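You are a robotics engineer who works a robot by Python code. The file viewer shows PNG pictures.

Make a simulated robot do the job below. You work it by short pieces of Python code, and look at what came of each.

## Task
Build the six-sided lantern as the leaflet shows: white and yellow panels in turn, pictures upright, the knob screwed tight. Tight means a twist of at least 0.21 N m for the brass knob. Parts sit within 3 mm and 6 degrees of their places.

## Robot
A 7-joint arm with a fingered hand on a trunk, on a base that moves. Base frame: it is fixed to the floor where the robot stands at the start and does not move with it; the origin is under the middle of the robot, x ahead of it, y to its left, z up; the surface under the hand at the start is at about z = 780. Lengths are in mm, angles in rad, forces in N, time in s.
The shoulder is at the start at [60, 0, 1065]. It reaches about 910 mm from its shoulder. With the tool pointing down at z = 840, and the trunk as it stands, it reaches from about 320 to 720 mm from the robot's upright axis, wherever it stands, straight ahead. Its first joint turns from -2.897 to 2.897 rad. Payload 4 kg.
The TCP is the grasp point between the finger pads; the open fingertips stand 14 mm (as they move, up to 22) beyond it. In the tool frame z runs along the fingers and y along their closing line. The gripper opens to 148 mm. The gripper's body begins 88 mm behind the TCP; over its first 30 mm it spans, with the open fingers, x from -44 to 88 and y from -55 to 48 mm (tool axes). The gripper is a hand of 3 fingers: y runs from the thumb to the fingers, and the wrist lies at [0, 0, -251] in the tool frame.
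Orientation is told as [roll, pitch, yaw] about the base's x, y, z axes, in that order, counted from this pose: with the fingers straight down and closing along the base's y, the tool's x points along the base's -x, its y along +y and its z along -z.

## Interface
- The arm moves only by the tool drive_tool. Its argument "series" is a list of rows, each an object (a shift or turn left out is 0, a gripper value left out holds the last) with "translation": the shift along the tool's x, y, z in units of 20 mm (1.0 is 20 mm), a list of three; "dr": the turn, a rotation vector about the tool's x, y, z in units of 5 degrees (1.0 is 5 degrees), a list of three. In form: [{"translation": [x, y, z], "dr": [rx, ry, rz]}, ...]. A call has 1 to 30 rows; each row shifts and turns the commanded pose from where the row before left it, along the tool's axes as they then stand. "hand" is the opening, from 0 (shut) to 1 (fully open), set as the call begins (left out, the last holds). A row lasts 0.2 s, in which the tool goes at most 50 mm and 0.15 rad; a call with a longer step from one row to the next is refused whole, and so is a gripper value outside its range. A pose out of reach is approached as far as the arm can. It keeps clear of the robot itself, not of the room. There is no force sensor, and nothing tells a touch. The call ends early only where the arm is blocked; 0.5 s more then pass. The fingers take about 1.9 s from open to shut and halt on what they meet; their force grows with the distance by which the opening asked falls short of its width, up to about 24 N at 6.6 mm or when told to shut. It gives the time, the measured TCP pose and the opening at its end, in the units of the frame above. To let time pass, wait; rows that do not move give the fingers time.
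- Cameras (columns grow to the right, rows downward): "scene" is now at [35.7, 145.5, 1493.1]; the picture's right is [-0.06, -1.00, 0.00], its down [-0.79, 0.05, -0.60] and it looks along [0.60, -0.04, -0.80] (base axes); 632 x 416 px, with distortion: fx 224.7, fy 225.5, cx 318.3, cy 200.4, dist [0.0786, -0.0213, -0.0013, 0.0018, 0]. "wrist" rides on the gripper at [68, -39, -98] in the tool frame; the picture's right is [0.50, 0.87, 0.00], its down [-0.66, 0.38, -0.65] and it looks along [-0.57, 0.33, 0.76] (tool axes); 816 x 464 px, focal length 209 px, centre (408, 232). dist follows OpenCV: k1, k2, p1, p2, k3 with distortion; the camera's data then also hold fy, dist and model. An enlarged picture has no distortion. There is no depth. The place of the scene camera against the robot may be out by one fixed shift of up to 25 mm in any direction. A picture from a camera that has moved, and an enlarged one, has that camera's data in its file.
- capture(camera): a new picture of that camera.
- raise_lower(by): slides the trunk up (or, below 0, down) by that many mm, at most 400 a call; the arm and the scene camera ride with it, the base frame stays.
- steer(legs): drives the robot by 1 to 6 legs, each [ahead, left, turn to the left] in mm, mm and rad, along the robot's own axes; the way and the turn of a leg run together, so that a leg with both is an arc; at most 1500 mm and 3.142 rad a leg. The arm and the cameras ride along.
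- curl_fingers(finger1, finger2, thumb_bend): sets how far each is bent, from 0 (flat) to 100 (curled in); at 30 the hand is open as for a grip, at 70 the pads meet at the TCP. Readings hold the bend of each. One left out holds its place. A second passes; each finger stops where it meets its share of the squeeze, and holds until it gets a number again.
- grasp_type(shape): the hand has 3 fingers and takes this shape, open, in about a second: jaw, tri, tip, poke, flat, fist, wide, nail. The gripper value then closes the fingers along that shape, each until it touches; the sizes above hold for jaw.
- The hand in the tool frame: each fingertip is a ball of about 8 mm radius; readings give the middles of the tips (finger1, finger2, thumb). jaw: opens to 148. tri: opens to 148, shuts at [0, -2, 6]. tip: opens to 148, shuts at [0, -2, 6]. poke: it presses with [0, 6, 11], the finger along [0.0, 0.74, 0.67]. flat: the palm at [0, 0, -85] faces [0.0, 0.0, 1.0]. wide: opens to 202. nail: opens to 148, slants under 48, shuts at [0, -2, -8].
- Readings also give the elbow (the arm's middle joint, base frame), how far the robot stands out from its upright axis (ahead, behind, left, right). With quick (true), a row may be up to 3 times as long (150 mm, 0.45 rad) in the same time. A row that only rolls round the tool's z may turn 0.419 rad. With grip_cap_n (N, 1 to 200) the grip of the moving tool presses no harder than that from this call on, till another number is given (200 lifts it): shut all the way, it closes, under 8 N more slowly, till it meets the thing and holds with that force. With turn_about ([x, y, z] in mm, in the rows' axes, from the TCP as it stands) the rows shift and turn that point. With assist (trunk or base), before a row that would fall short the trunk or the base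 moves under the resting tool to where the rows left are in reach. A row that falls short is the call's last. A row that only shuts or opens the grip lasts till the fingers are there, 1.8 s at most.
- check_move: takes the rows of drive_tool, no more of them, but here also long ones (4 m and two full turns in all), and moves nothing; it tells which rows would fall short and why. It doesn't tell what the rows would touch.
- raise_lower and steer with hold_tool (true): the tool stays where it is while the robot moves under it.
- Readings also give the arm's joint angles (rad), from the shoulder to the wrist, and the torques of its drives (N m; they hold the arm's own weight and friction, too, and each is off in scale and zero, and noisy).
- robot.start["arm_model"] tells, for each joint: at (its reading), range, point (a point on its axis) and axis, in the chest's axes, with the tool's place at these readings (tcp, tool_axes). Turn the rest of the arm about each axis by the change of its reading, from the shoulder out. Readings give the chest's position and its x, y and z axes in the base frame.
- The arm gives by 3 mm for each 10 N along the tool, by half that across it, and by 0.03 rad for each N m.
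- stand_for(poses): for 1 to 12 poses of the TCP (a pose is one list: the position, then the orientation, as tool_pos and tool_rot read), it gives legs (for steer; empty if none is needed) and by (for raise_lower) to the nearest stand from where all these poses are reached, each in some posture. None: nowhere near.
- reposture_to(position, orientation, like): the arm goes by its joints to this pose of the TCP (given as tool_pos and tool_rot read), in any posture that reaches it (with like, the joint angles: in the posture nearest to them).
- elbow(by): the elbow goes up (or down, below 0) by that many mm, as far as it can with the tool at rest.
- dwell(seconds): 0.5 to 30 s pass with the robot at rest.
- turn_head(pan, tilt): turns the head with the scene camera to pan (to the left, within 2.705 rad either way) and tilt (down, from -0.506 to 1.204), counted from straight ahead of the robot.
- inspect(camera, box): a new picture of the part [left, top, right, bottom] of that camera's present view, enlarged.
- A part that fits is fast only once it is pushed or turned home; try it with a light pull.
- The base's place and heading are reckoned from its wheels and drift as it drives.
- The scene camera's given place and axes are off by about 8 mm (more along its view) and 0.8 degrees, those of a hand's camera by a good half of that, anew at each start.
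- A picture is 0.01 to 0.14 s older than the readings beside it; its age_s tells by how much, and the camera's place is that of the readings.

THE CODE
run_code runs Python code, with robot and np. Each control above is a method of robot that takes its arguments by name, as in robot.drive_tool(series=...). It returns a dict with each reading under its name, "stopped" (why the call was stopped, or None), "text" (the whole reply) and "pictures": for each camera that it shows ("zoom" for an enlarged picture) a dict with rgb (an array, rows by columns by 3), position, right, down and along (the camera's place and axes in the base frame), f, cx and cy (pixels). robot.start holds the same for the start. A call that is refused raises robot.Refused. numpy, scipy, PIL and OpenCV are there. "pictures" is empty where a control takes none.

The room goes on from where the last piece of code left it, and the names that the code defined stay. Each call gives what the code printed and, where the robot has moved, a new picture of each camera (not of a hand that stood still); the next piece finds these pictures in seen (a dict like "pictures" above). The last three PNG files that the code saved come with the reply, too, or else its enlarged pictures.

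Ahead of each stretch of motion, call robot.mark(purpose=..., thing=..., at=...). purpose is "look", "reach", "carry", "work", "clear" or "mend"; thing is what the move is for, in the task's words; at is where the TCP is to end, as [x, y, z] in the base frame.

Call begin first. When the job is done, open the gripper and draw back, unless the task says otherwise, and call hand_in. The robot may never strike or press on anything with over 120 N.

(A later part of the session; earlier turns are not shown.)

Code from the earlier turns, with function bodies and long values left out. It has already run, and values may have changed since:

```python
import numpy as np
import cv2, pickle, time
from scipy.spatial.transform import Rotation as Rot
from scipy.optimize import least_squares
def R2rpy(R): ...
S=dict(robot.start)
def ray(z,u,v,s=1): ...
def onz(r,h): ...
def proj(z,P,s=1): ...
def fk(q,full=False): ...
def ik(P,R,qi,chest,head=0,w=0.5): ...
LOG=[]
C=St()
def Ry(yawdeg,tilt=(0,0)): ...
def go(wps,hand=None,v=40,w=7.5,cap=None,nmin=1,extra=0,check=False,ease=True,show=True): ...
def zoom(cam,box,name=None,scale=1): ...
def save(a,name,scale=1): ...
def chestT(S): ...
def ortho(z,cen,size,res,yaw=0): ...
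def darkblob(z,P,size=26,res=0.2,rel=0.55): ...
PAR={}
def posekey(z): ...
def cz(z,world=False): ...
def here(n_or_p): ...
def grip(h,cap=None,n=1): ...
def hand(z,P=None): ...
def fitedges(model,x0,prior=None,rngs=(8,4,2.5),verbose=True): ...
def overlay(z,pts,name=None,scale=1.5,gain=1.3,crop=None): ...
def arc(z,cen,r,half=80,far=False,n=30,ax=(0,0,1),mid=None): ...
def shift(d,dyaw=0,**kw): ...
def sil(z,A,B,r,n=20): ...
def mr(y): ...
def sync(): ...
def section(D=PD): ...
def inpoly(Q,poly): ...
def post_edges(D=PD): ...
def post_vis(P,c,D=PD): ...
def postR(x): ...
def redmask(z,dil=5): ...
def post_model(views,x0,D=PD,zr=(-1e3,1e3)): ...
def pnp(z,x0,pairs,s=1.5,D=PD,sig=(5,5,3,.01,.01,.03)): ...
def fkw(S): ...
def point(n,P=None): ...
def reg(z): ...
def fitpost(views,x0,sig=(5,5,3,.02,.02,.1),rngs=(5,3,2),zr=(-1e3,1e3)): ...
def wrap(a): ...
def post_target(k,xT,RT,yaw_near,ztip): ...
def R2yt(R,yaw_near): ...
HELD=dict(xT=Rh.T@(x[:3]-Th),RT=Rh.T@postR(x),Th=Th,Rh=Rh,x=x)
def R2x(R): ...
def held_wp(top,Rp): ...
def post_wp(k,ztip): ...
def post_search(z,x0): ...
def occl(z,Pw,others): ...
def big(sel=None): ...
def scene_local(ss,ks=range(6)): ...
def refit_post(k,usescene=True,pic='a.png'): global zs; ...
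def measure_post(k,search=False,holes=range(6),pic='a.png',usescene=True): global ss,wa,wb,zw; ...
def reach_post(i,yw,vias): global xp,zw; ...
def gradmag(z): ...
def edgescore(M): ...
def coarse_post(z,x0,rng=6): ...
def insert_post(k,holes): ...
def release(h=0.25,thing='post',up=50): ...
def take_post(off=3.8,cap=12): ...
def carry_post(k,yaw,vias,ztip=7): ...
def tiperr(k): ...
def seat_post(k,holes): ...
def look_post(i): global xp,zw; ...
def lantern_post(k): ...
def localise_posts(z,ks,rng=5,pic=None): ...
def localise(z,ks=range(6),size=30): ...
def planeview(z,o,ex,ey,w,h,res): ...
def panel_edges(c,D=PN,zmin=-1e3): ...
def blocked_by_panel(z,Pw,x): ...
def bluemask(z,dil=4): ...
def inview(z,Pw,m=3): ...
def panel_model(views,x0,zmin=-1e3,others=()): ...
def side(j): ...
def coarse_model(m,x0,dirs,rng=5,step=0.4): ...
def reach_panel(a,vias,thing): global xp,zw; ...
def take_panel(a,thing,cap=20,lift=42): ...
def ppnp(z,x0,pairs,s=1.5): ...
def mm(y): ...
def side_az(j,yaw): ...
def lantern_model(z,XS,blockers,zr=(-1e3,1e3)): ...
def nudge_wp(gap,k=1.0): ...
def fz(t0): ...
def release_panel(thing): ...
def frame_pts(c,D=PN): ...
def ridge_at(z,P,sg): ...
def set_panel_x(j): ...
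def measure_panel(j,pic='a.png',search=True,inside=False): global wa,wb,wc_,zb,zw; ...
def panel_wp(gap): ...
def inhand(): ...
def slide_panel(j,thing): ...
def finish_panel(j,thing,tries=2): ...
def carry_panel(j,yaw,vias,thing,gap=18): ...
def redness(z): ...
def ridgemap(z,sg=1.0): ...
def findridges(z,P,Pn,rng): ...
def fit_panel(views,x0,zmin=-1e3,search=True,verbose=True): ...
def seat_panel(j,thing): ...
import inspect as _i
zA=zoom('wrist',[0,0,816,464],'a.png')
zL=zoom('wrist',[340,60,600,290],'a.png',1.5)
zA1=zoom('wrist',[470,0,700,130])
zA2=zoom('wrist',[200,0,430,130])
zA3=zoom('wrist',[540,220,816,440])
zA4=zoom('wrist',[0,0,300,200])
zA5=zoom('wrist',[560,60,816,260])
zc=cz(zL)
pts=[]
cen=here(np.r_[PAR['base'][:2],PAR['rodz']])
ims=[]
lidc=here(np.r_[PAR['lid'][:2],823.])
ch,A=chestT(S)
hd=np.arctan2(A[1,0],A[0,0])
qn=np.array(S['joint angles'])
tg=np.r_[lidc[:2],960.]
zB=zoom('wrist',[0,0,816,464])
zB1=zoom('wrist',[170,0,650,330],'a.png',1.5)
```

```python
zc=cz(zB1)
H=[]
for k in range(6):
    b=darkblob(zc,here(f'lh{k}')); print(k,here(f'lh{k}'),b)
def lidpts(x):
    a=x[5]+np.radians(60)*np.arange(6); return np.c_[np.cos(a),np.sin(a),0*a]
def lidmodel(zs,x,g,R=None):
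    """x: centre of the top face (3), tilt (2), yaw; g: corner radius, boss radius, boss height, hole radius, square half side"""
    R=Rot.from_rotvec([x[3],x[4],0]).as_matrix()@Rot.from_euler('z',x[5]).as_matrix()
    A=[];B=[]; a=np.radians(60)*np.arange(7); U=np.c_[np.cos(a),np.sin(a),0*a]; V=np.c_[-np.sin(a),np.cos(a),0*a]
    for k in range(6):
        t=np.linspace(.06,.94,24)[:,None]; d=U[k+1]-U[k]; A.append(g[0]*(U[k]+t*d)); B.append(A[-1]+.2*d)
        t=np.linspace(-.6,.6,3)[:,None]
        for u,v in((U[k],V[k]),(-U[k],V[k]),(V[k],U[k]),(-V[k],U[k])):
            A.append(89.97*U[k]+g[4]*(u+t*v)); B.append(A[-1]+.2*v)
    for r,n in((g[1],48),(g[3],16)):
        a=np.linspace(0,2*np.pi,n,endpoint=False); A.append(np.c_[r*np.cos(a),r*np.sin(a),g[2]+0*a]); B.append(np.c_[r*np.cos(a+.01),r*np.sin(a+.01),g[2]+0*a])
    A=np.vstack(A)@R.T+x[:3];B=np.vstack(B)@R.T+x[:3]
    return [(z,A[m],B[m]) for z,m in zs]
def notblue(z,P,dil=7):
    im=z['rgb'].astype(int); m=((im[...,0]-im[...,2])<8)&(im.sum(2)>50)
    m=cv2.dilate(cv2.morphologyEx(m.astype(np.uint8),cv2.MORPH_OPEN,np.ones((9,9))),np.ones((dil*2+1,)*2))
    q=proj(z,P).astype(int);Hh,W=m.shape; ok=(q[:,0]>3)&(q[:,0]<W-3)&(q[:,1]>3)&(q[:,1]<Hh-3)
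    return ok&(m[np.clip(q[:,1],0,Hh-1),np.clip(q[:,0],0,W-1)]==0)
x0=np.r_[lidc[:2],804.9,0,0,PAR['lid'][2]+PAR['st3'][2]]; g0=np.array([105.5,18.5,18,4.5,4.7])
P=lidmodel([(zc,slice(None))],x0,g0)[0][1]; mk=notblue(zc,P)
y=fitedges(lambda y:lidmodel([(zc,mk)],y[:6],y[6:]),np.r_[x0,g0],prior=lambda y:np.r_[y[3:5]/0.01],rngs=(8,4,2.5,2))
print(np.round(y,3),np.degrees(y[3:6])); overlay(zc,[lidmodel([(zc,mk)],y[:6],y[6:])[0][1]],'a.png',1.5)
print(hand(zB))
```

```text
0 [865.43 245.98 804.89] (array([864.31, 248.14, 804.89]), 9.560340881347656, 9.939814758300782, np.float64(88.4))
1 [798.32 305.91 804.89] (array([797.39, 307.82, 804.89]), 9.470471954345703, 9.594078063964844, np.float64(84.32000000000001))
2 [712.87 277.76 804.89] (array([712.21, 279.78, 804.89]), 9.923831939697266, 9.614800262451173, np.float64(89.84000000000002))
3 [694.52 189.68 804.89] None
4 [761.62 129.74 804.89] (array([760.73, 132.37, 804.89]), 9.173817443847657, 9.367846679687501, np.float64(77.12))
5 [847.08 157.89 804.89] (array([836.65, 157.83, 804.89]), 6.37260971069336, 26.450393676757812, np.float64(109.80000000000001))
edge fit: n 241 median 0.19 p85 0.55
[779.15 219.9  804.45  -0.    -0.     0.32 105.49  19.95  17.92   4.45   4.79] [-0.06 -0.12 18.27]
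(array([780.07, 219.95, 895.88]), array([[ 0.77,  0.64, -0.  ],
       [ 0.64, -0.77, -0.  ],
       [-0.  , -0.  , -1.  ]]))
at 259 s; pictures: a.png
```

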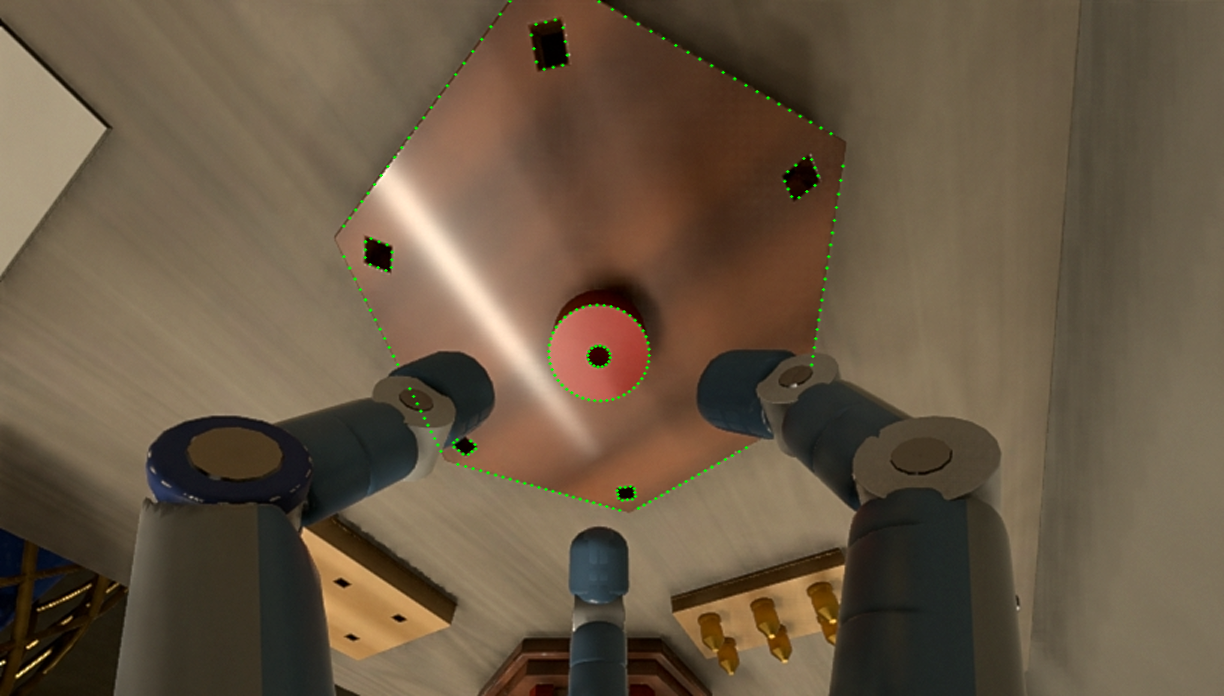

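```python
LG=y[6:].copy(); LID0=y[:6].copy()
seenw=set()
for L in LOG:
    w=round(L['S']['gripper_width']/3)
    if w not in seenw: seenw.add(w); print(L['S']['time_s'],L['S']['gripper_width'],L['S']['fingertips'],L['S']['bend'])
```

```text
1.7 147.8 [[70.7, 41.0, 5.8], [-70.8, 41.8, 6.2], [-0.3, -81.4, 5.8]] [30.0, 30.0, 30.0]
6.1 66.0 [[35.9, 19.8, 6.6], [-35.6, 19.3, 5.9], [-0.3, -42.1, 6.1]] [52.0, 52.0, 52.0]
15.3 29.9 [[20.4, 11.2, 6.0], [-19.9, 11.3, 6.2], [-0.1, -21.3, 6.1]] [62.0, 62.0, 62.0]
29.3 43.3 [[24.8, 15.0, 6.9], [-24.4, 14.9, 5.6], [0.0, -28.6, 5.7]] [59.0, 58.0, 59.0]
32.9 32.9 [[20.2, 12.5, 4.7], [-19.8, 11.5, 5.9], [-0.4, -23.7, 6.4]] [62.0, 62.0, 61.0]
35.3 13.2 [[7.8, 6.5, 4.0], [-7.0, 7.0, 4.5], [-0.4, -12.2, 5.0]] [70.0, 70.0, 66.0]
40.0 13.6 [[9.2, 3.2, 3.9], [-8.1, 4.9, 4.1], [-0.2, -15.1, 6.3]] [70.0, 70.0, 65.0]
46.7 38.0 [[22.0, 12.6, 4.3], [-21.8, 12.8, 5.3], [-0.4, -27.1, 6.2]] [61.0, 61.0, 59.0]
63.4 37.2 [[23.1, 12.6, 5.5], [-22.0, 12.8, 6.0], [-0.2, -27.2, 5.7]] [60.0, 60.0, 59.0]
83.5 10.2 [[9.6, 7.0, 5.6], [-9.3, 6.9, 4.8], [0.5, -12.9, 6.8]] [68.0, 68.0, 67.0]
133.9 24.5 [[16.9, 9.5, 4.7], [-17.2, 11.1, 5.4], [0.5, -19.0, 5.6]] [64.0, 64.0, 63.0]
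138.3 21.4 [[15.8, 10.3, 5.4], [-16.3, 9.4, 6.8], [0.5, -19.0, 5.6]] [64.0, 64.0, 64.0]
141.0 3.3 [[4.7, 4.6, 5.1], [-5.4, 4.5, 4.4], [-0.1, -9.2, 5.1]] [71.0, 71.0, 68.0]
258.9 61.8 [[33.3, 18.6, 6.2], [-34.4, 19.1, 5.7], [0.0, -38.8, 5.7]] [53.0, 53.0, 53.0]
at 259 s; pictures: none, as the robot has not moved
```

```python
Th,Rh=hand(zB); tgt=LID0[:3]+[0,0,16.5]-1.3*Rh[:,1]; cp=C.p+tgt-Th; print(cp)
robot.mark(purpose='reach',thing='lid',at=[float(v) for v in cp])
go([(cp,-140.,(0,0))],v=25,hand=0.36)
zC=zoom('wrist',[0,0,816,464]); reg(zC); zc=cz(zC)
Th2,Rh2=hand(zC); x0=LID0.copy()
P=lidmodel([(zc,slice(None))],x0,LG)[0][1]; mk=notblue(zc,P,4)
y=fitedges(lambda y:lidmodel([(zc,mk)],y,LG),x0,rngs=(6,4,2.5,2)); print(y,np.degrees(y[3:]),'in tool',Rh2.T@(y[:3]-Th2))
overlay(zc,[lidmodel([(zc,mk)],y,LG)[0][1]],'a.png',1.5)
```

```text
[778.22 218.76 820.07]
t 259.9 stop None pos [776.5, 218.5, 821.8] err [-1.72 -0.26  1.73] rerr [-0.18  0.22 -0.09] w 51.4 q [-0.511, 1.189, -0.775, 1.45, 0.963, 0.911, 0.326] chest [180.3, 192.4, 1152.6]
edge fit: n 218 median 0.15 p85 0.55
[778.89 219.07 804.93   0.    -0.     0.32] [ 0.01 -0.12 18.26] in tool [ 1.93  0.73 16.89]
at 260 s; pictures: scene, wrist, a.png
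```

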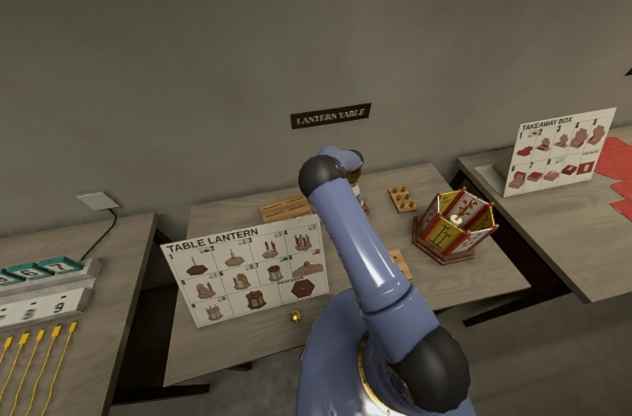

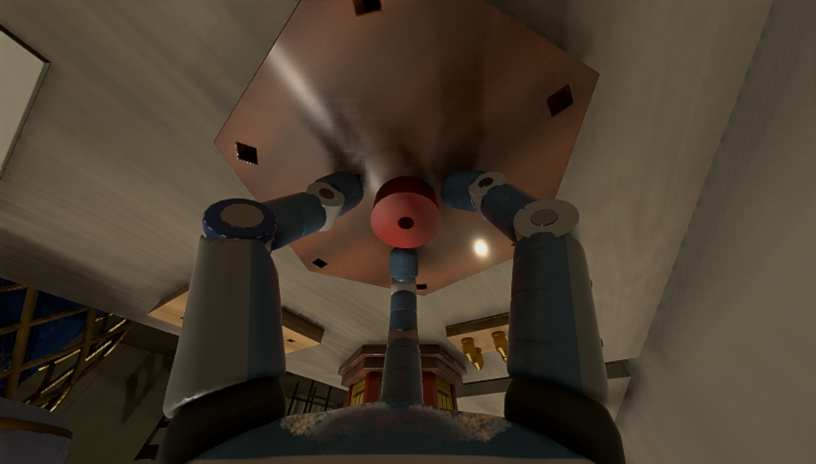

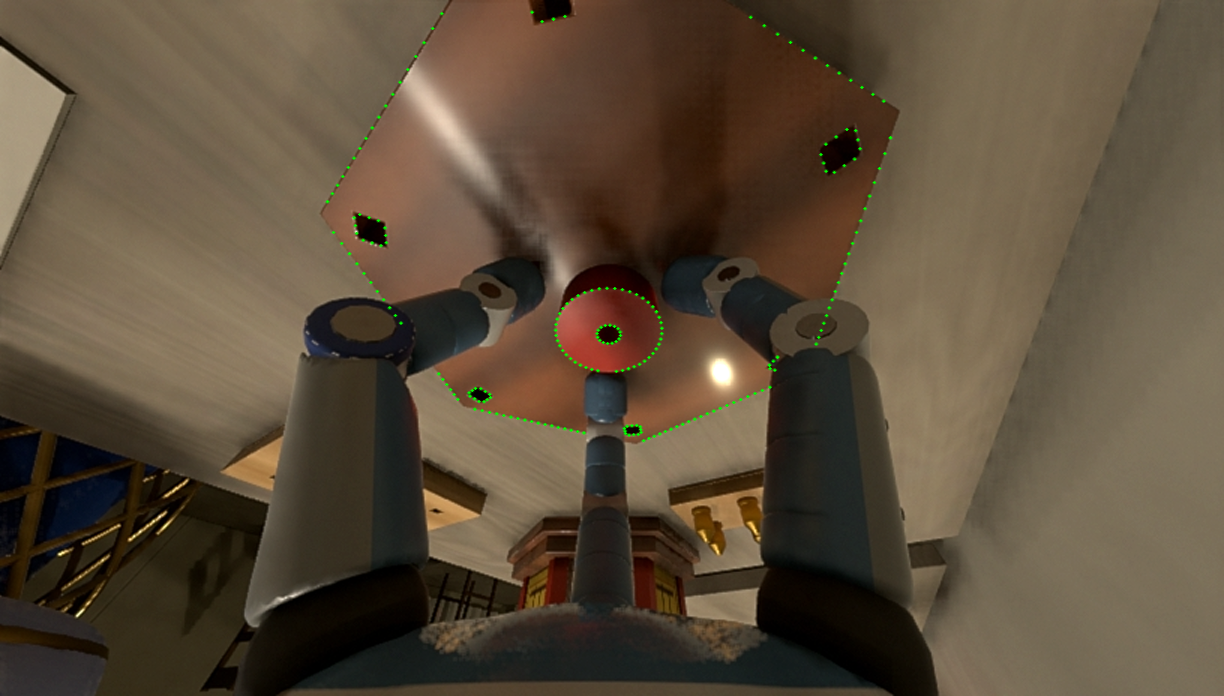

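```python
grip(0.0,200)
zD=zoom('wrist',[0,0,816,464]); reg(zD); zc=cz(zD); Th2,Rh2=hand(zD)
def fitlid(z,x0,rngs=(6,4,2.5,2),pic=None):
    zc=cz(z); Th,Rh=hand(z)
    P=lidmodel([(zc,slice(None))],x0,LG)[0][1]; mk=notblue(zc,P,4 if z['f']<300 else 7)
    y=fitedges(lambda y:lidmodel([(zc,mk)],y,LG),x0,rngs=rngs)
    R=Rot.from_rotvec([y[3],y[4],0]).as_matrix()@Rot.from_euler('z',y[5]).as_matrix()
    xT=Rh.T@(y[:3]-Th); RT=Rh.T@R
    print('lid',y[:3],np.degrees(y[3:]),'in tool',xT,'axis',np.degrees(RT[:2,2]))
    if pic: overlay(zc,[lidmodel([(zc,mk)],y,LG)[0][1]],pic,1.5)
    return y,xT,RT
def lid_guess(z,xT,RT):
    Th,Rh=hand(z); return np.r_[Th+Rh@xT,R2x_(Rh@RT)]
def R2x_(R):
    zt=R[:,2]; ax=np.cross([0,0,1],zt); tl=ax/max(np.linalg.norm(ax),1e-12)*np.arcsin(np.linalg.norm(ax))
    Q=Rot.from_rotvec(-tl).as_matrix()@R; return np.r_[tl[:2],np.arctan2(Q[1,0],Q[0,0])]
y,xT,RT=fitlid(zD,y)
t_tab=np.array(S['joint torques'])
robot.mark(purpose='carry',thing='lid',at=[635.5,-140.4,1003.])
go([(C.p+[0,0,45],C.yaw)],v=18)
zE=zoom('wrist',[0,0,816,464]); reg(zE); y,xT,RT=fitlid(zE,lid_guess(zE,xT,RT),pic='a.png'); print(fz(t_tab),S['fingertips'])
```

```text
t 261.2 stop None pos [777.6, 217.9, 820.5] err [-0.62 -0.86  0.43] rerr [-0.18  0.22  0.03] w 34.5 q [-0.513, 1.19, -0.775, 1.45, 0.962, 0.911, 0.326] chest [180.7, 192.4, 1152.5]
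[[23.0, 14.3, 4.9], [-19.6, 10.6, 6.2], [-0.1, -24.1, 5.2]] [60.0, 62.0, 61.0]
edge fit: n 196 median 0.14 p85 0.55
lid [779.35 218.69 804.51] [ 0.02 -0.1  18.24] in tool [ 1.5   0.72 16.41] axis [-0.3  -0.06]
t 262.3 stop None pos [777.2, 219.8, 866.7] err [-1.02  1.04  1.63] rerr [-0.18  0.22 -0.09] w 34.4 q [-0.536, 1.103, -0.813, 1.475, 0.904, 0.969, 0.353] chest [181.0, 192.2, 1153.0]
edge fit: n 194 median 0.13 p85 0.41
lid [778.81 219.8  850.97] [-0.65  0.38 17.05] in tool [ 1.56  0.72 16.21] axis [ 0.47 -0.25]
-1.931058760750456 [[22.0, 14.4, 5.7], [-18.0, 11.6, 5.0], [-0.1, -23.1, 4.3]]
at 262 s; pictures: scene, wrist, a.png
```

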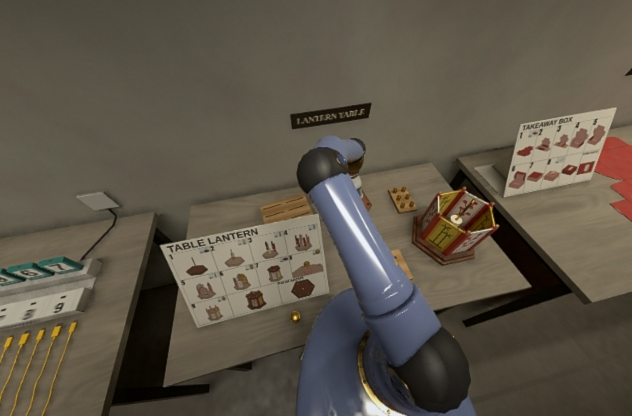

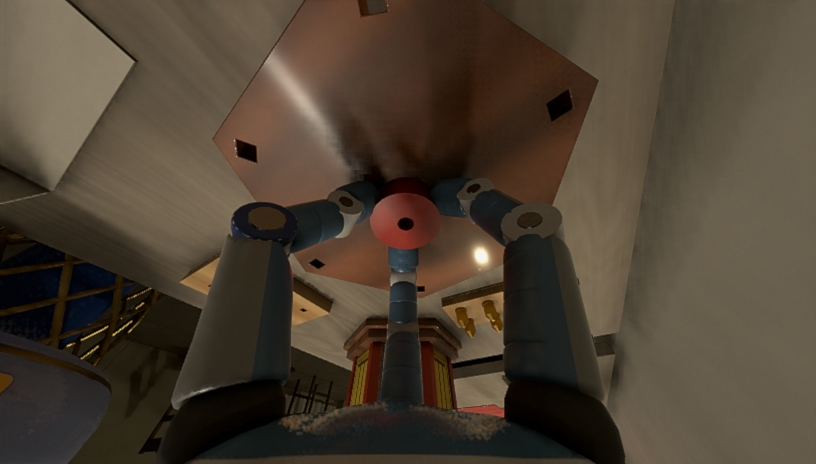

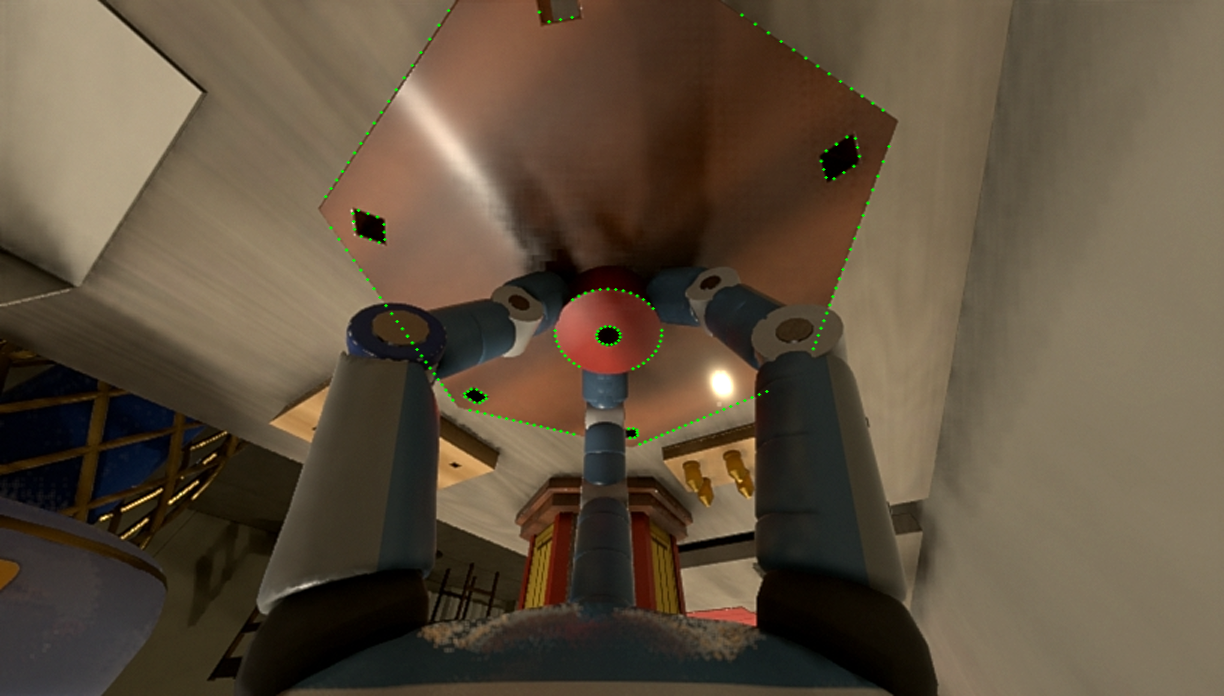

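```python
ch,A=chestT(S); hd=np.arctan2(A[1,0],A[0,0]); qn=np.array(S['joint angles'])
zs0=zoom('scene',[0,0,632,416]); zsc=cz(zs0); print(zsc['position'])
def ik3(P,R,q3,qi):
    Rz=Rot.from_euler('z',hd).as_matrix(); Pc=Rz.T@(np.array(P)-ch);Rc=Rz.T@R
    def f(q):
        p,r=fk(q); return np.r_[p-Pc,300*Rot.from_matrix(r@Rc.T).as_rotvec(),100*(q[2]-q3)]
    s=least_squares(f,qi); return s.x
for zt in (1073,1004):
  for q3 in (-1.6,-1.3,-1.0,-0.6,-0.3,0,0.3):
    q=ik3([635,-140,zt],Ry(-119),q3,np.array([0.7+q3*.7,0.6,q3,1.6,-q3*.6,1.1,0]))
    p,R,ps,ax=fk(q,True); W=ps@A.T+ch
    print(zt,q3,q,'elbow',np.round(W[3]),'px',np.round(proj(zsc,W[[1,2,3,4,5]])).tolist(),'r px',np.round(55*225/((W[3]-zsc['position'])@zsc['along'])))
print(proj(zsc,np.array([lantern_post(k)[:3] for k in range(6)])))
```

```text
[ 227.25  355.49 1584.51]
1073 -1.6 [-0.04  1.17 -1.6   1.45  1.18  1.65 -0.91] elbow [ 552.  172. 1285.] px [[430.0, 362.0], [417.0, 291.0], [411.0, 155.0], [456.0, 127.0], [559.0, 106.0]] r px 28.0
1073 -1.3 [-0.    0.93 -1.3   1.45  0.9   1.43 -0.78] elbow [ 518.  163. 1346.] px [[430.0, 362.0], [426.0, 295.0], [434.0, 140.0], [478.0, 113.0], [559.0, 106.0]] r px 33.0
1073 -1.0 [ 0.1   0.75 -1.    1.45  0.64  1.29 -0.63] elbow [ 482.  141. 1385.] px [[430.0, 362.0], [437.0, 300.0], [470.0, 133.0], [508.0, 105.0], [559.0, 106.0]] r px 39.0
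1073 -0.6 [ 0.32  0.61 -0.6   1.45  0.36  1.19 -0.45] elbow [ 443.  108. 1411.] px [[430.0, 362.0], [451.0, 308.0], [523.0, 134.0], [547.0, 103.0], [559.0, 106.0]] r px 45.0
1073 -0.3 [ 0.51  0.56 -0.3   1.45  0.17  1.16 -0.32] elbow [ 419.   84. 1420.] px [[430.0, 362.0], [460.0, 314.0], [563.0, 140.0], [573.0, 105.0], [559.0, 106.0]] r px 48.0
1073 0 [ 0.72  0.54 -0.    1.45 -0.    1.15 -0.2 ] elbow [ 398.   60. 1422.] px [[430.0, 362.0], [469.0, 319.0], [601.0, 151.0], [597.0, 110.0], [559.0, 106.0]] r px 51.0
1073 0.3 [ 0.92  0.56  0.3   1.45 -0.17  1.16 -0.07] elbow [ 379.   36. 1420.] px [[430.0, 362.0], [477.0, 325.0], [639.0, 165.0], [620.0, 118.0], [559.0, 106.0]] r px 53.0
1004 -1.6 [-0.05  1.33 -1.6   1.53  1.33  1.61 -0.97] elbow [ 569.  178. 1234.] px [[430.0, 362.0], [412.0, 291.0], [398.0, 168.0], [440.0, 147.0], [535.0, 134.0]] r px 25.0
1004 -1.3 [-0.02  1.07 -1.3   1.53  1.04  1.35 -0.87] elbow [ 542.  167. 1307.] px [[430.0, 362.0], [421.0, 292.0], [419.0, 150.0], [459.0, 132.0], [535.0, 134.0]] r px 30.0
1004 -1.0 [ 0.09  0.87 -1.    1.53  0.77  1.17 -0.72] elbow [ 507.  142. 1356.] px [[430.0, 362.0], [433.0, 296.0], [453.0, 139.0], [487.0, 123.0], [535.0, 134.0]] r px 35.0
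1004 -0.6 [ 0.31  0.7  -0.6   1.53  0.44  1.04 -0.51] elbow [ 465.  102. 1390.] px [[430.0, 362.0], [449.0, 304.0], [507.0, 137.0], [524.0, 119.0], [535.0, 134.0]] r px 40.0
1004 -0.3 [ 0.51  0.65 -0.3   1.53  0.21  0.99 -0.35] elbow [ 439.   74. 1401.] px [[430.0, 362.0], [459.0, 310.0], [547.0, 142.0], [550.0, 122.0], [535.0, 134.0]] r px 44.0
1004 0 [ 0.72  0.63  0.    1.53 -0.    0.98 -0.2 ] elbow [ 415.   47. 1404.] px [[430.0, 362.0], [469.0, 316.0], [587.0, 153.0], [574.0, 127.0], [535.0, 134.0]] r px 47.0
1004 0.3 [ 0.92  0.65  0.3   1.53 -0.21  0.99 -0.04] elbow [ 391.   18. 1401.] px [[430.0, 362.0], [478.0, 322.0], [626.0, 168.0], [597.0, 136.0], [535.0, 134.0]] r px 49.0
[[444.46 193.72]
 [444.73 214.96]
 [472.4  233.28]
 [498.84 227.36]
 [494.86 204.48]
 [468.26 189.06]]
at 262 s; pictures: 490_zoom.png
```

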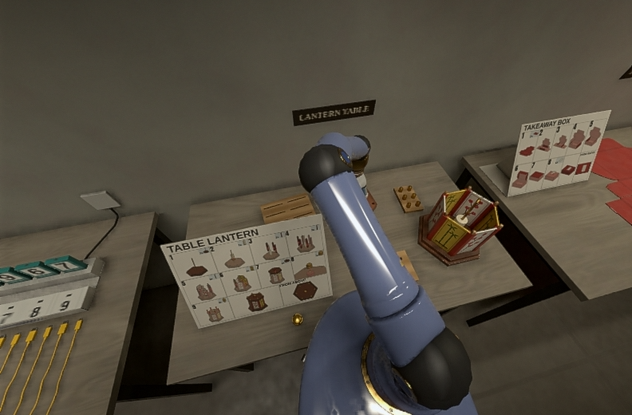

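```python
Th,Rh=hand(zE); HELD.clear(); HELD.update(xT=xT,RT=RT,Th=Th,Rh=Rh,cp=C.p.copy(),cR=C.R.copy())
ROD=np.array([635.46+.15,-140.37-.25]); RL=Rot.from_euler('z',np.radians(39.76)).as_matrix()
wp=held_wp(np.r_[ROD,1021.6+23.1+11],RL); print(wp)
go([(np.array([768.,195.,960.]),-137.,C.tilt),(np.array([735.,105.,1055.]),-130.,wp[2]*.5),(np.array([685.,-15.,1080.]),-122.,wp[2]),wp],v=36)
zF=zoom('wrist',[0,0,816,464]); reg(zF); y,xT,RT=fitlid(zF,lid_guess(zF,xT,RT),pic='a.png')
zs=zoom('scene',[435,135,545,245],'b.png',1.6)
```

```text
(array([ 635.27, -142.46, 1069.78]), np.float64(-117.29388724152517), array([ 0.74, -0.1 ]))
t 265.9 stop None pos [637.5, -140.5, 1073.4] err [2.23 1.96 3.62] rerr [-0.1   0.35 -0.22] w 33.6 q [0.148, 0.74, -0.935, 1.419, 0.604, 1.299, -0.634] chest [180.8, 191.9, 1153.2]
edge fit: n 198 median 0.19 p85 0.55
lid [ 639.43 -138.85 1057.86] [-0.96  0.65 40.87] in tool [ 2.18  0.54 16.52] axis [ 1.69 -0.37]
at 266 s; pictures: scene, wrist, a.png, b.png
```

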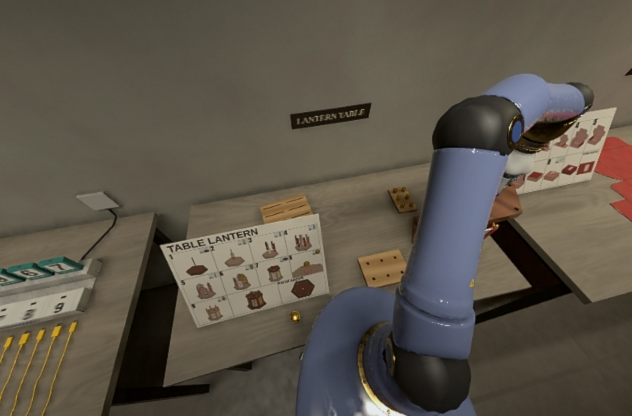

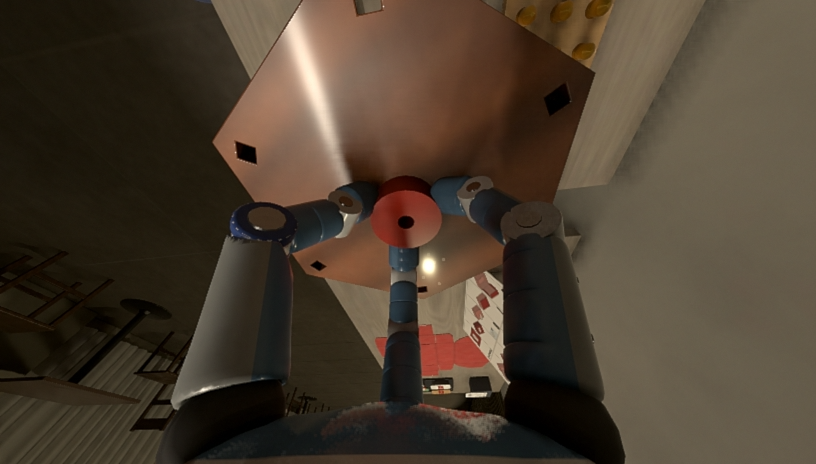

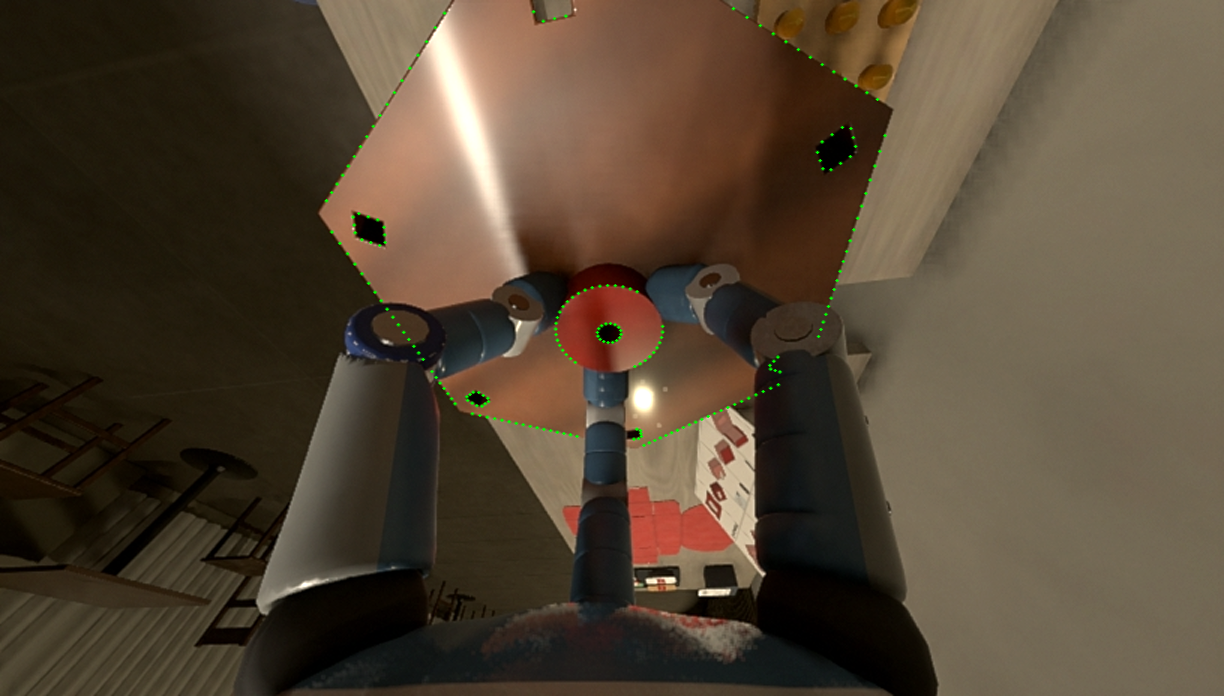

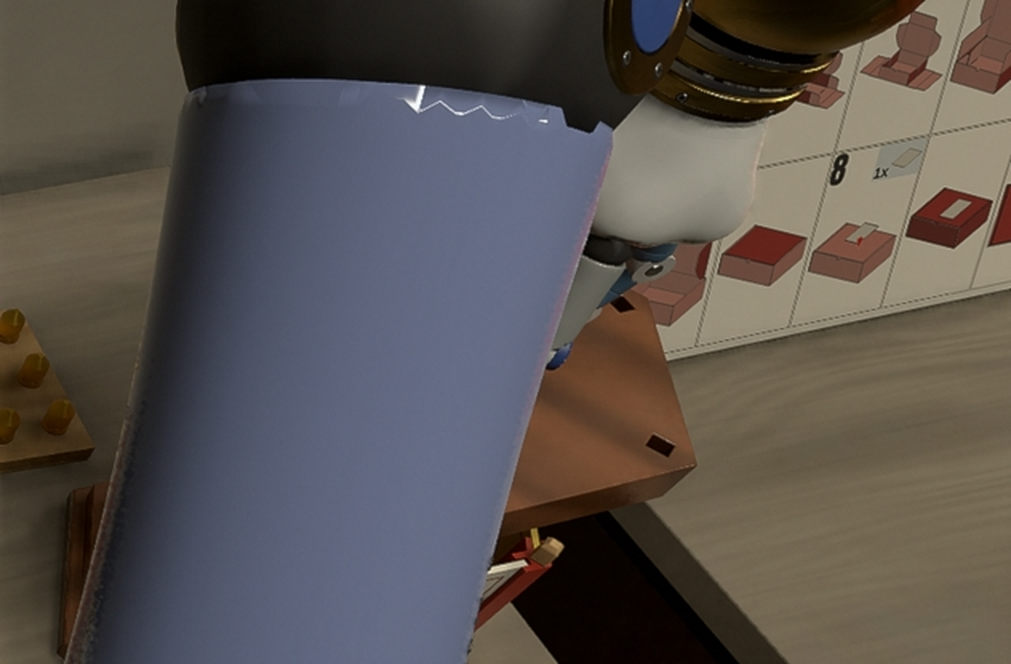

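```python
zF1=zoom('wrist',[490,0,660,100],'a.png',1.3)
zF2=zoom('wrist',[520,130,690,230]); zF3=zoom('wrist',[170,0,340,100]); zF4=zoom('wrist',[340,250,540,420])
save(np.vstack([np.hstack([zF2['rgb'],zF3['rgb']]),np.hstack([zF4['rgb'],zA5['rgb']])]),'b.png')
for k in range(6): print(k,here(f'f{k}'),proj(cz(zA1),here(f'f{k}'),1.3),proj(cz(zF1),here(f'f{k}'),1.3))
```

```text
0 [773.26 -25.48 827.53] [[359.62 103.2 ]] [[252.04  75.94]]
1 [778.4  -64.67 827.53] [[372.31 297.22]] [[199.27 348.7 ]]
2 [814.02 -20.14 827.53] [[565.87 -22.21]] [[480.29  45.79]]
3 [819.15 -59.33 827.53] [[558.94 194.76]] [[404.64 324.19]]
4 [854.77 -14.8  827.53] [[ 798.74 -163.79]] [[713.56  14.99]]
5 [859.91 -54.   827.53] [[767.14  80.46]] [[614.08 299.18]]
at 266 s; pictures: a.png, b.png
```

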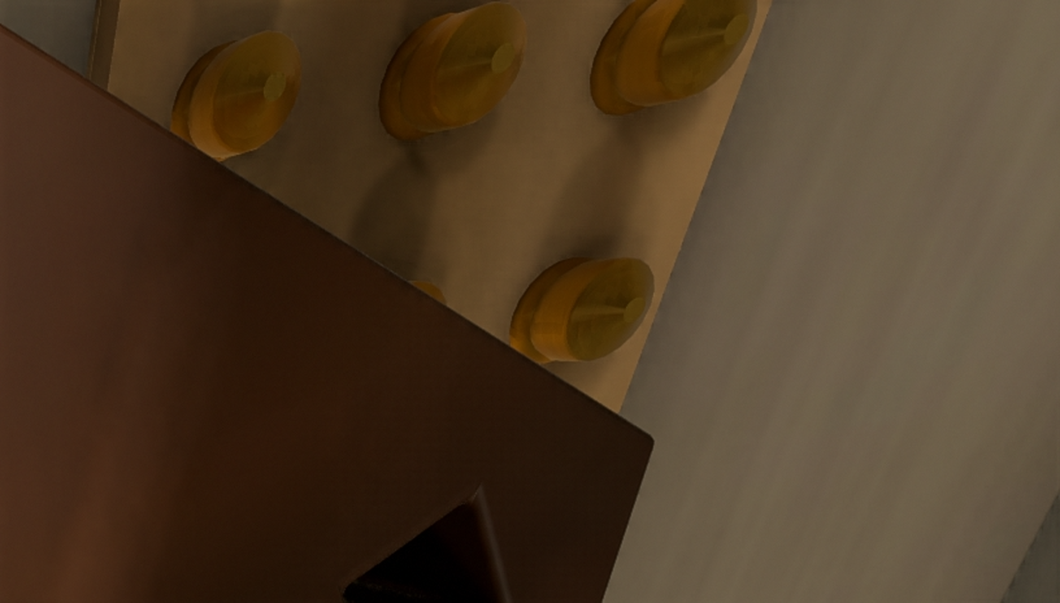

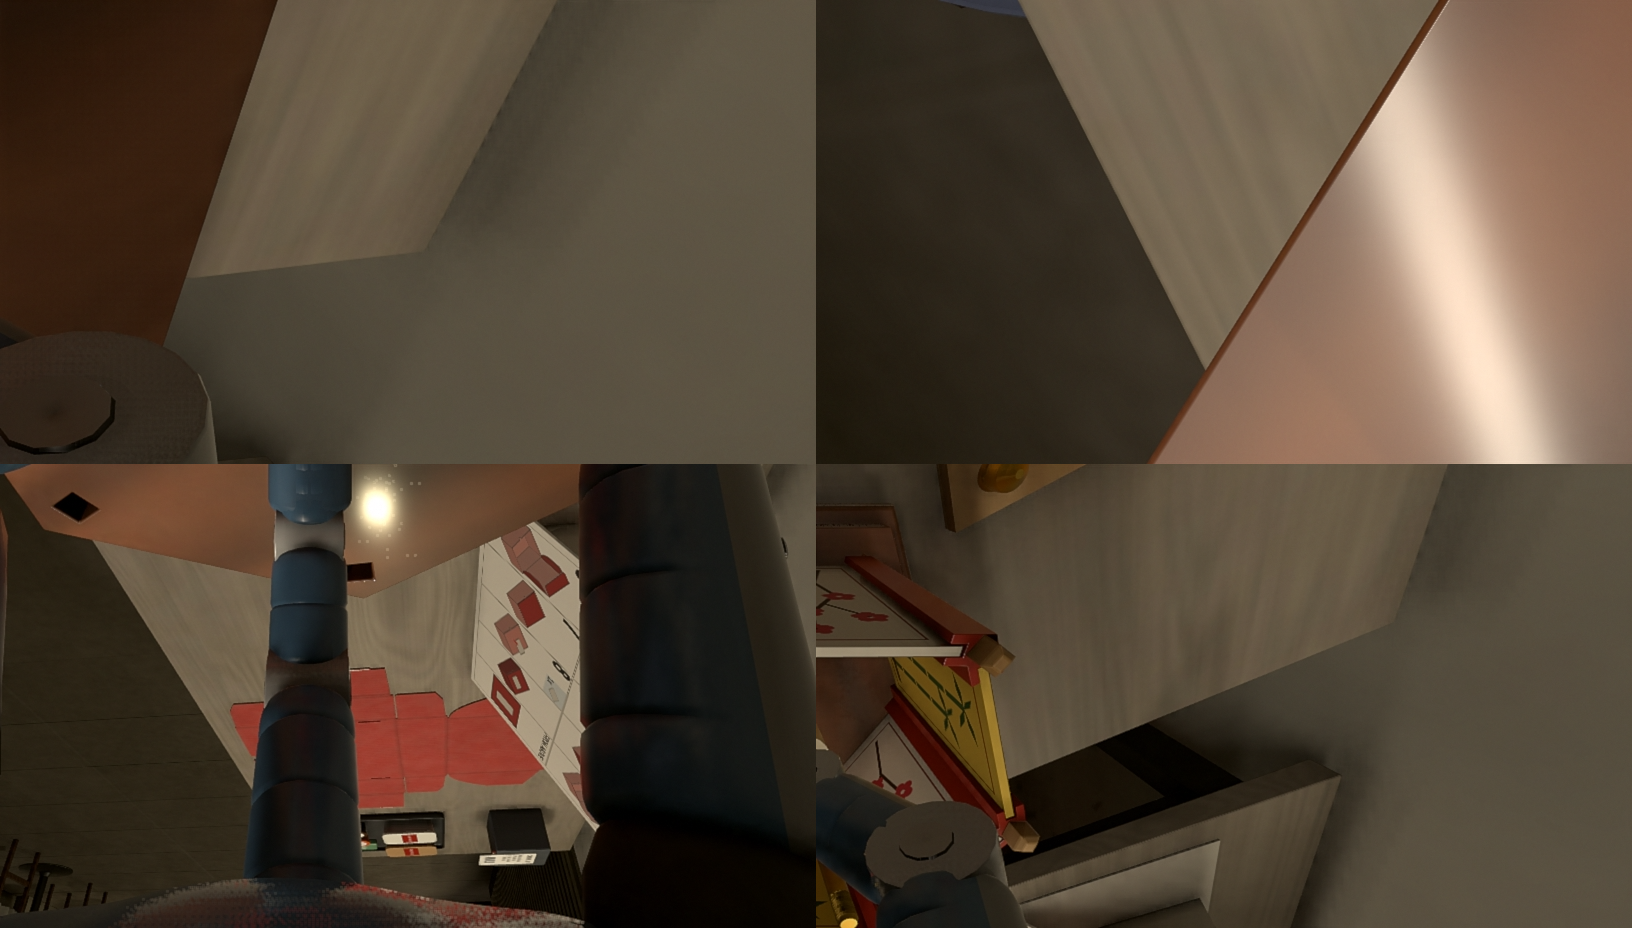

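```python
TZ=781.38
def fitline(z,p0,p1,h=TZ,s=1,rngs=(8,4,2.5)):
    zc=cz(z); a=onz(ray(zc,*p0,s),h); b=onz(ray(zc,*p1,s),h); d=(b-a)/np.linalg.norm(b-a); n=np.array([-d[1],d[0],0]); t=np.linspace(0,1,40)[:,None]
    def m(y): P=a+n*y[0]+(b+n*y[1]-a-n*y[0])*t; return [(zc,P,P+.2*d)]
    y=fitedges(m,[0,0],rngs=rngs); return a+n*y[0],b+n*y[1]
save(np.vstack([np.hstack([zA4['rgb'],zA2['rgb']]),np.hstack([zA3['rgb'],zA1['rgb']])]),'b.png')
farA=fitline(zA5,(627,12),(583,148)); rightA=fitline(zA5,(570,163),(215,306))
farF=fitline(zF2,(548,12),(431,240)); rightF=fitline(zF2,(418,251),(198,276)); nearF=fitline(zF3,(215,25),(385,360))
print(farA,farF,rightA,rightF,nearF,sep='\n')
```

```text
edge fit: n 40 median 0.09 p85 0.18
edge fit: n 40 median 0.05 p85 0.12
edge fit: n 40 median 0.16 p85 0.3
edge fit: n 40 median 0.06 p85 0.11
edge fit: n 40 median 0.04 p85 0.07
(array([1032.71, -162.34,  781.38]), array([1047.19, -245.54,  781.38]))
(array([1035.18, -155.2 ,  781.38]), array([1051.33, -247.45,  781.38]))
(array([1044.71, -252.68,  781.38]), array([ 825.5 , -292.  ,  781.38]))
(array([1049.46, -253.21,  781.38]), array([ 959.48, -269.  ,  781.38]))
(array([389.42, -27.91, 781.38]), array([ 402.29, -101.31,  781.38]))
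at 266 s; pictures: b.png
```

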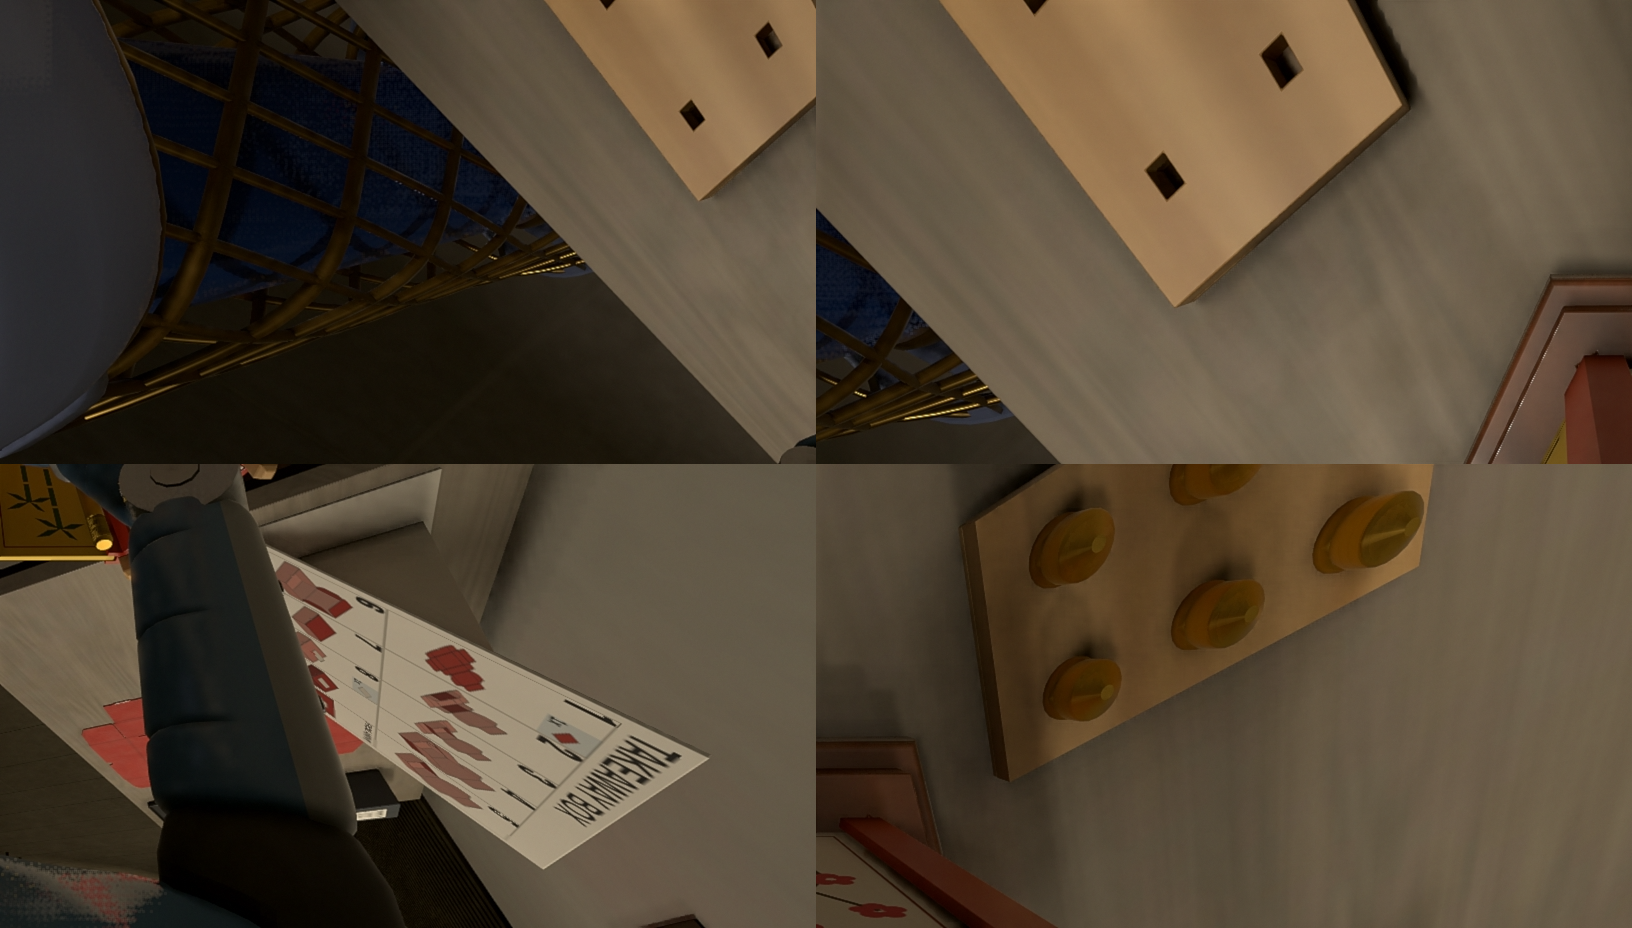

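```python
nearA=fitline(zA4,(600,272),(765,448)); print(nearA)
# neighbour table's front edge
zA6=zoom if False else None
nbA=fitline(zA3,(8,228),(150,342)); nbF=fitline(zF4,(100,85),(245,315)); print(nbA,nbF)
def tipfit(z,uv,s,h=827.,r=1.9):
    zc=cz(z); P=onz(ray(zc,*uv,s),h)
    y=fitedges(lambda y:[arc(zc,np.r_[y[:2],h],y[2],half=170,n=24)],np.r_[P[:2],r],rngs=(4,2.5),verbose=False); return y
tA={0:tipfit(zA1,(366,102),1.3),1:tipfit(zA1,(378,296),1.3),3:tipfit(zA1,(566,196),1.3),5:tipfit(zA1,(776,78),1.3)}
tF={0:tipfit(zF1,(273,87),1.3),2:tipfit(zF1,(502,58),1.3),4:tipfit(zF1,(734,31),1.3),5:tipfit(zF1,(634,309),1.3)}
print(tA,tF)
def locate(zany,lines,tips,ref=None):
    """lines: list of (segment now, reference segment); tips: list of (xy now, xy ref)"""
    c0=cz(zany)['position']
    def mv(P,y,h):
        d=Rot.from_rotvec(y[3:]).apply(P-c0); o=c0+y[:3]; return o+d*(h-o[2])/d[2]
    def f(y):
        r=[y[:3]/2.,y[3:]/np.radians(.15)]
        for seg,(a,b),sg in lines:
            d=(b-a)/np.linalg.norm(b-a); n=np.array([-d[1],d[0],0]); r.append([(mv(P,y,TZ)-a)@n/sg for P in seg])
        for p,q in tips: r.append((mv(np.r_[p[:2],827.],y,827.)[:2]-q[:2])/0.3)
        return np.concatenate(r)
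    s=least_squares(f,np.zeros(6),x_scale='jac'); cov=np.linalg.inv(s.jac.T@s.jac)
    print('shift',s.x[:3],'deg',np.degrees(s.x[3:]),'sd',np.sqrt(np.diag(cov))[:3],'res',np.round(s.fun[6:],1)); return s.x
dy=locate(zF,[(farF,farA,.5),(rightF,rightA,.4),(nearF,nearA,.3),(nbF,nbA,1.)],[(tF[k],tA[k]) for k in(0,5)])
```

```text
edge fit: n 40 median 0.04 p85 0.07
(array([379.03,  12.9 , 781.38]), array([ 405.81, -139.24,  781.38]))
edge fit: n 40 median 0.02 p85 0.05
edge fit: n 40 median 0.05 p85 0.08
(array([ 436.47, -774.  ,  781.38]), array([  585.27, -1621.12,   781.38])) (array([ 408.88, -600.02,  781.38]), array([  535.63, -1325.71,   781.38]))
{0: array([775.27, -26.25,   1.94]), 1: array([780.16, -65.27,   1.92]), 3: array([821.19, -60.12,   1.95]), 5: array([862.28, -54.98,   2.06])} {0: array([778.39, -26.63,   1.98]), 2: array([819.46, -21.45,   1.95]), 4: array([860.6 , -16.33,   1.95]), 5: array([865.56, -55.46,   1.96])}
shift [-2.58  0.19 -0.06] deg [0.03 0.07 0.  ] sd [0.59 0.4  0.24] res [ 0.2  0.3 -0.  -0.7  0.  -0.  -0.  -0.3  0.  -0.2  0.1 -0.4]
at 266 s; pictures: none, as the robot has not moved
```

```python
def sethp(z,dy):
    k=posekey(z); e=PAR[k]; PAR[k]=np.r_[e[:3]+dy[:3],e[3:]+dy[3:]]
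sethp(zF,dy)
y,xT,RT=fitlid(zF,lid_guess(zF,xT,RT))
# reference map
REFT={k:np.r_[tA[k][:2],827.] for k in tA}
for k,uv in((2,(502,58)),(4,(734,31))): REFT[k]=np.r_[tipfit(zF1,uv,1.3)[:2],827.]
def seg(l,t0,t1,n=40):
    a,b=l; d=(b-a)/np.linalg.norm(b-a); P=a+d*np.linspace(t0,t1,n)[:,None]; return P,P+.2*d
def lidfree(zc,P,x,marg=5):
    o=zc['position']; ok=np.ones(len(P),bool)
    for h,r in((x[2],105.5),(x[2]-23,109)):
        Q=o+(P-o)*((h-o[2])/(P[:,2]-o[2]))[:,None]-x[:3]; a=x[5]+np.radians(30+60*np.arange(6))
        ok&=(Q[:,:2]@np.array([np.cos(a),np.sin(a)])).max(1)>r*.866+marg*.5
    return ok
def locate_bg(z0,x,pic=None):
    V=[zoom('wrist',b) for b in([490,0,660,100],[520,130,690,230],[170,0,340,100],[340,250,540,420])]; Z=[cz(v) for v in V]
    E=[]
    def put(zc,P,Pn,w):
        m=lidfree(zc,P,x)&inview(zc,P)
        if m.sum()>3: E.append((zc,P[m],Pn[m],w))
    for k,T in REFT.items():
        _,P,Pn=arc(Z[0],T,1.95,half=170,n=16); put(Z[0],P,Pn,1)
    put(Z[1],*seg(farA,-20,80,16),1); put(Z[1],*seg(rightA,3,90,16),1); put(Z[2],*seg(nearA,0,170,30),1); put(Z[3],*seg(nbF,60,600,8),1)
    c0=Z[0]['position']
    def m(y): M=Rot.from_rotvec(y[3:]).as_matrix(); return [(zc,(P-c0-y[:3])@M+c0,(Pn-c0-y[:3])@M+c0) for zc,P,Pn,w in E]
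    g=np.arange(-3,3.01,.5); sc=np.array([[edgescore(m(np.array([a,b,0,0,0,0]))) for b in g] for a in g]); i,j=np.unravel_index(sc.argmax(),sc.shape)
    yy=fitedges(m,[g[i],g[j],0,0,0,0],prior=lambda y:np.r_[y[:3]/2.,y[3:]/np.radians(.05)],rngs=(5,3,2))
    sethp(z0,yy); print('hp',PAR[posekey(z0)][:3],np.degrees(PAR[posekey(z0)][3:]))
    if pic:
        ims=[overlay(zc,[P for zz,P,Pn in m(yy) if zz is zc] or [np.zeros((1,3))],None,1,1.6) for zc in Z]; save(np.vstack([np.hstack(ims[:2]),np.hstack(ims[2:])]),pic)
def lid_report(y):
    R=Rot.from_rotvec([y[3],y[4],0]).as_matrix(); u=y[:3]-23.1*R[:,2]; print('underside centre',u,'off rod',u[:2]-ROD,'tilt',np.degrees(y[3:5]),'yaw off',np.degrees(y[5])-39.76)
def lid_set(z):
    Th,Rh=hand(z); HELD.update(xT=xT,RT=RT,Th=Th,Rh=Rh,cp=C.p.copy(),cR=C.R.copy())
lid_report(y); lid_set(zF); wp=held_wp(np.r_[ROD,1021.6+23.1+4.5],RL); print(wp,C.p)
go([wp],v=6,nmin=2)
zG=zoom('wrist',[0,0,816,464]); reg(zG); PAR[posekey(zG)]=PAR[posekey(zF)].copy()
y,xT,RT=fitlid(zG,lid_guess(zG,xT,RT)); locate_bg(zG,y,'b.png'); y,xT,RT=fitlid(zG,lid_guess(zG,xT,RT)); lid_report(y)
```

```text
edge fit: n 198 median 0.19 p85 0.54
lid [ 636.7  -138.61 1057.76] [-0.94  0.72 40.87] in tool [ 2.18  0.54 16.52] axis [ 1.7  -0.37]
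underside centre [ 636.41 -138.98 1034.67] off rod [0.8  1.64] tilt [-0.94  0.72] yaw off 1.112821397627762
(array([ 633.93, -144.71, 1061.17]), np.float64(-118.4028449472209), array([ 1.66, -0.85])) [ 635.27 -142.46 1069.78]
t 266.5 stop None pos [635.0, -144.3, 1063.7] err [1.07 0.41 2.53] rerr [-0.17  0.24  0.44] w 33.7 q [0.168, 0.742, -0.922, 1.44, 0.625, 1.274, -0.649] chest [180.8, 191.8, 1153.2]
edge fit: n 199 median 0.18 p85 0.66
lid [ 634.45 -142.   1047.3 ] [-0.04 -0.15 40.56] in tool [ 2.22  0.5  16.5 ] axis [ 1.58 -0.32]
edge fit: n 102 median 0.19 p85 0.63
hp [-2.3   1.45  0.53] [ 0.02 -0.04 -0.11]
edge fit: n 199 median 0.18 p85 0.66
lid [ 634.81 -140.76 1047.9 ] [-0.05 -0.26 40.45] in tool [ 2.22  0.5  16.5 ] axis [ 1.58 -0.32]
underside centre [ 634.91 -140.78 1024.8 ] off rod [-0.7  -0.16] tilt [-0.05 -0.26] yaw off 0.6899910293922034
at 267 s; pictures: scene, wrist, b.png
```

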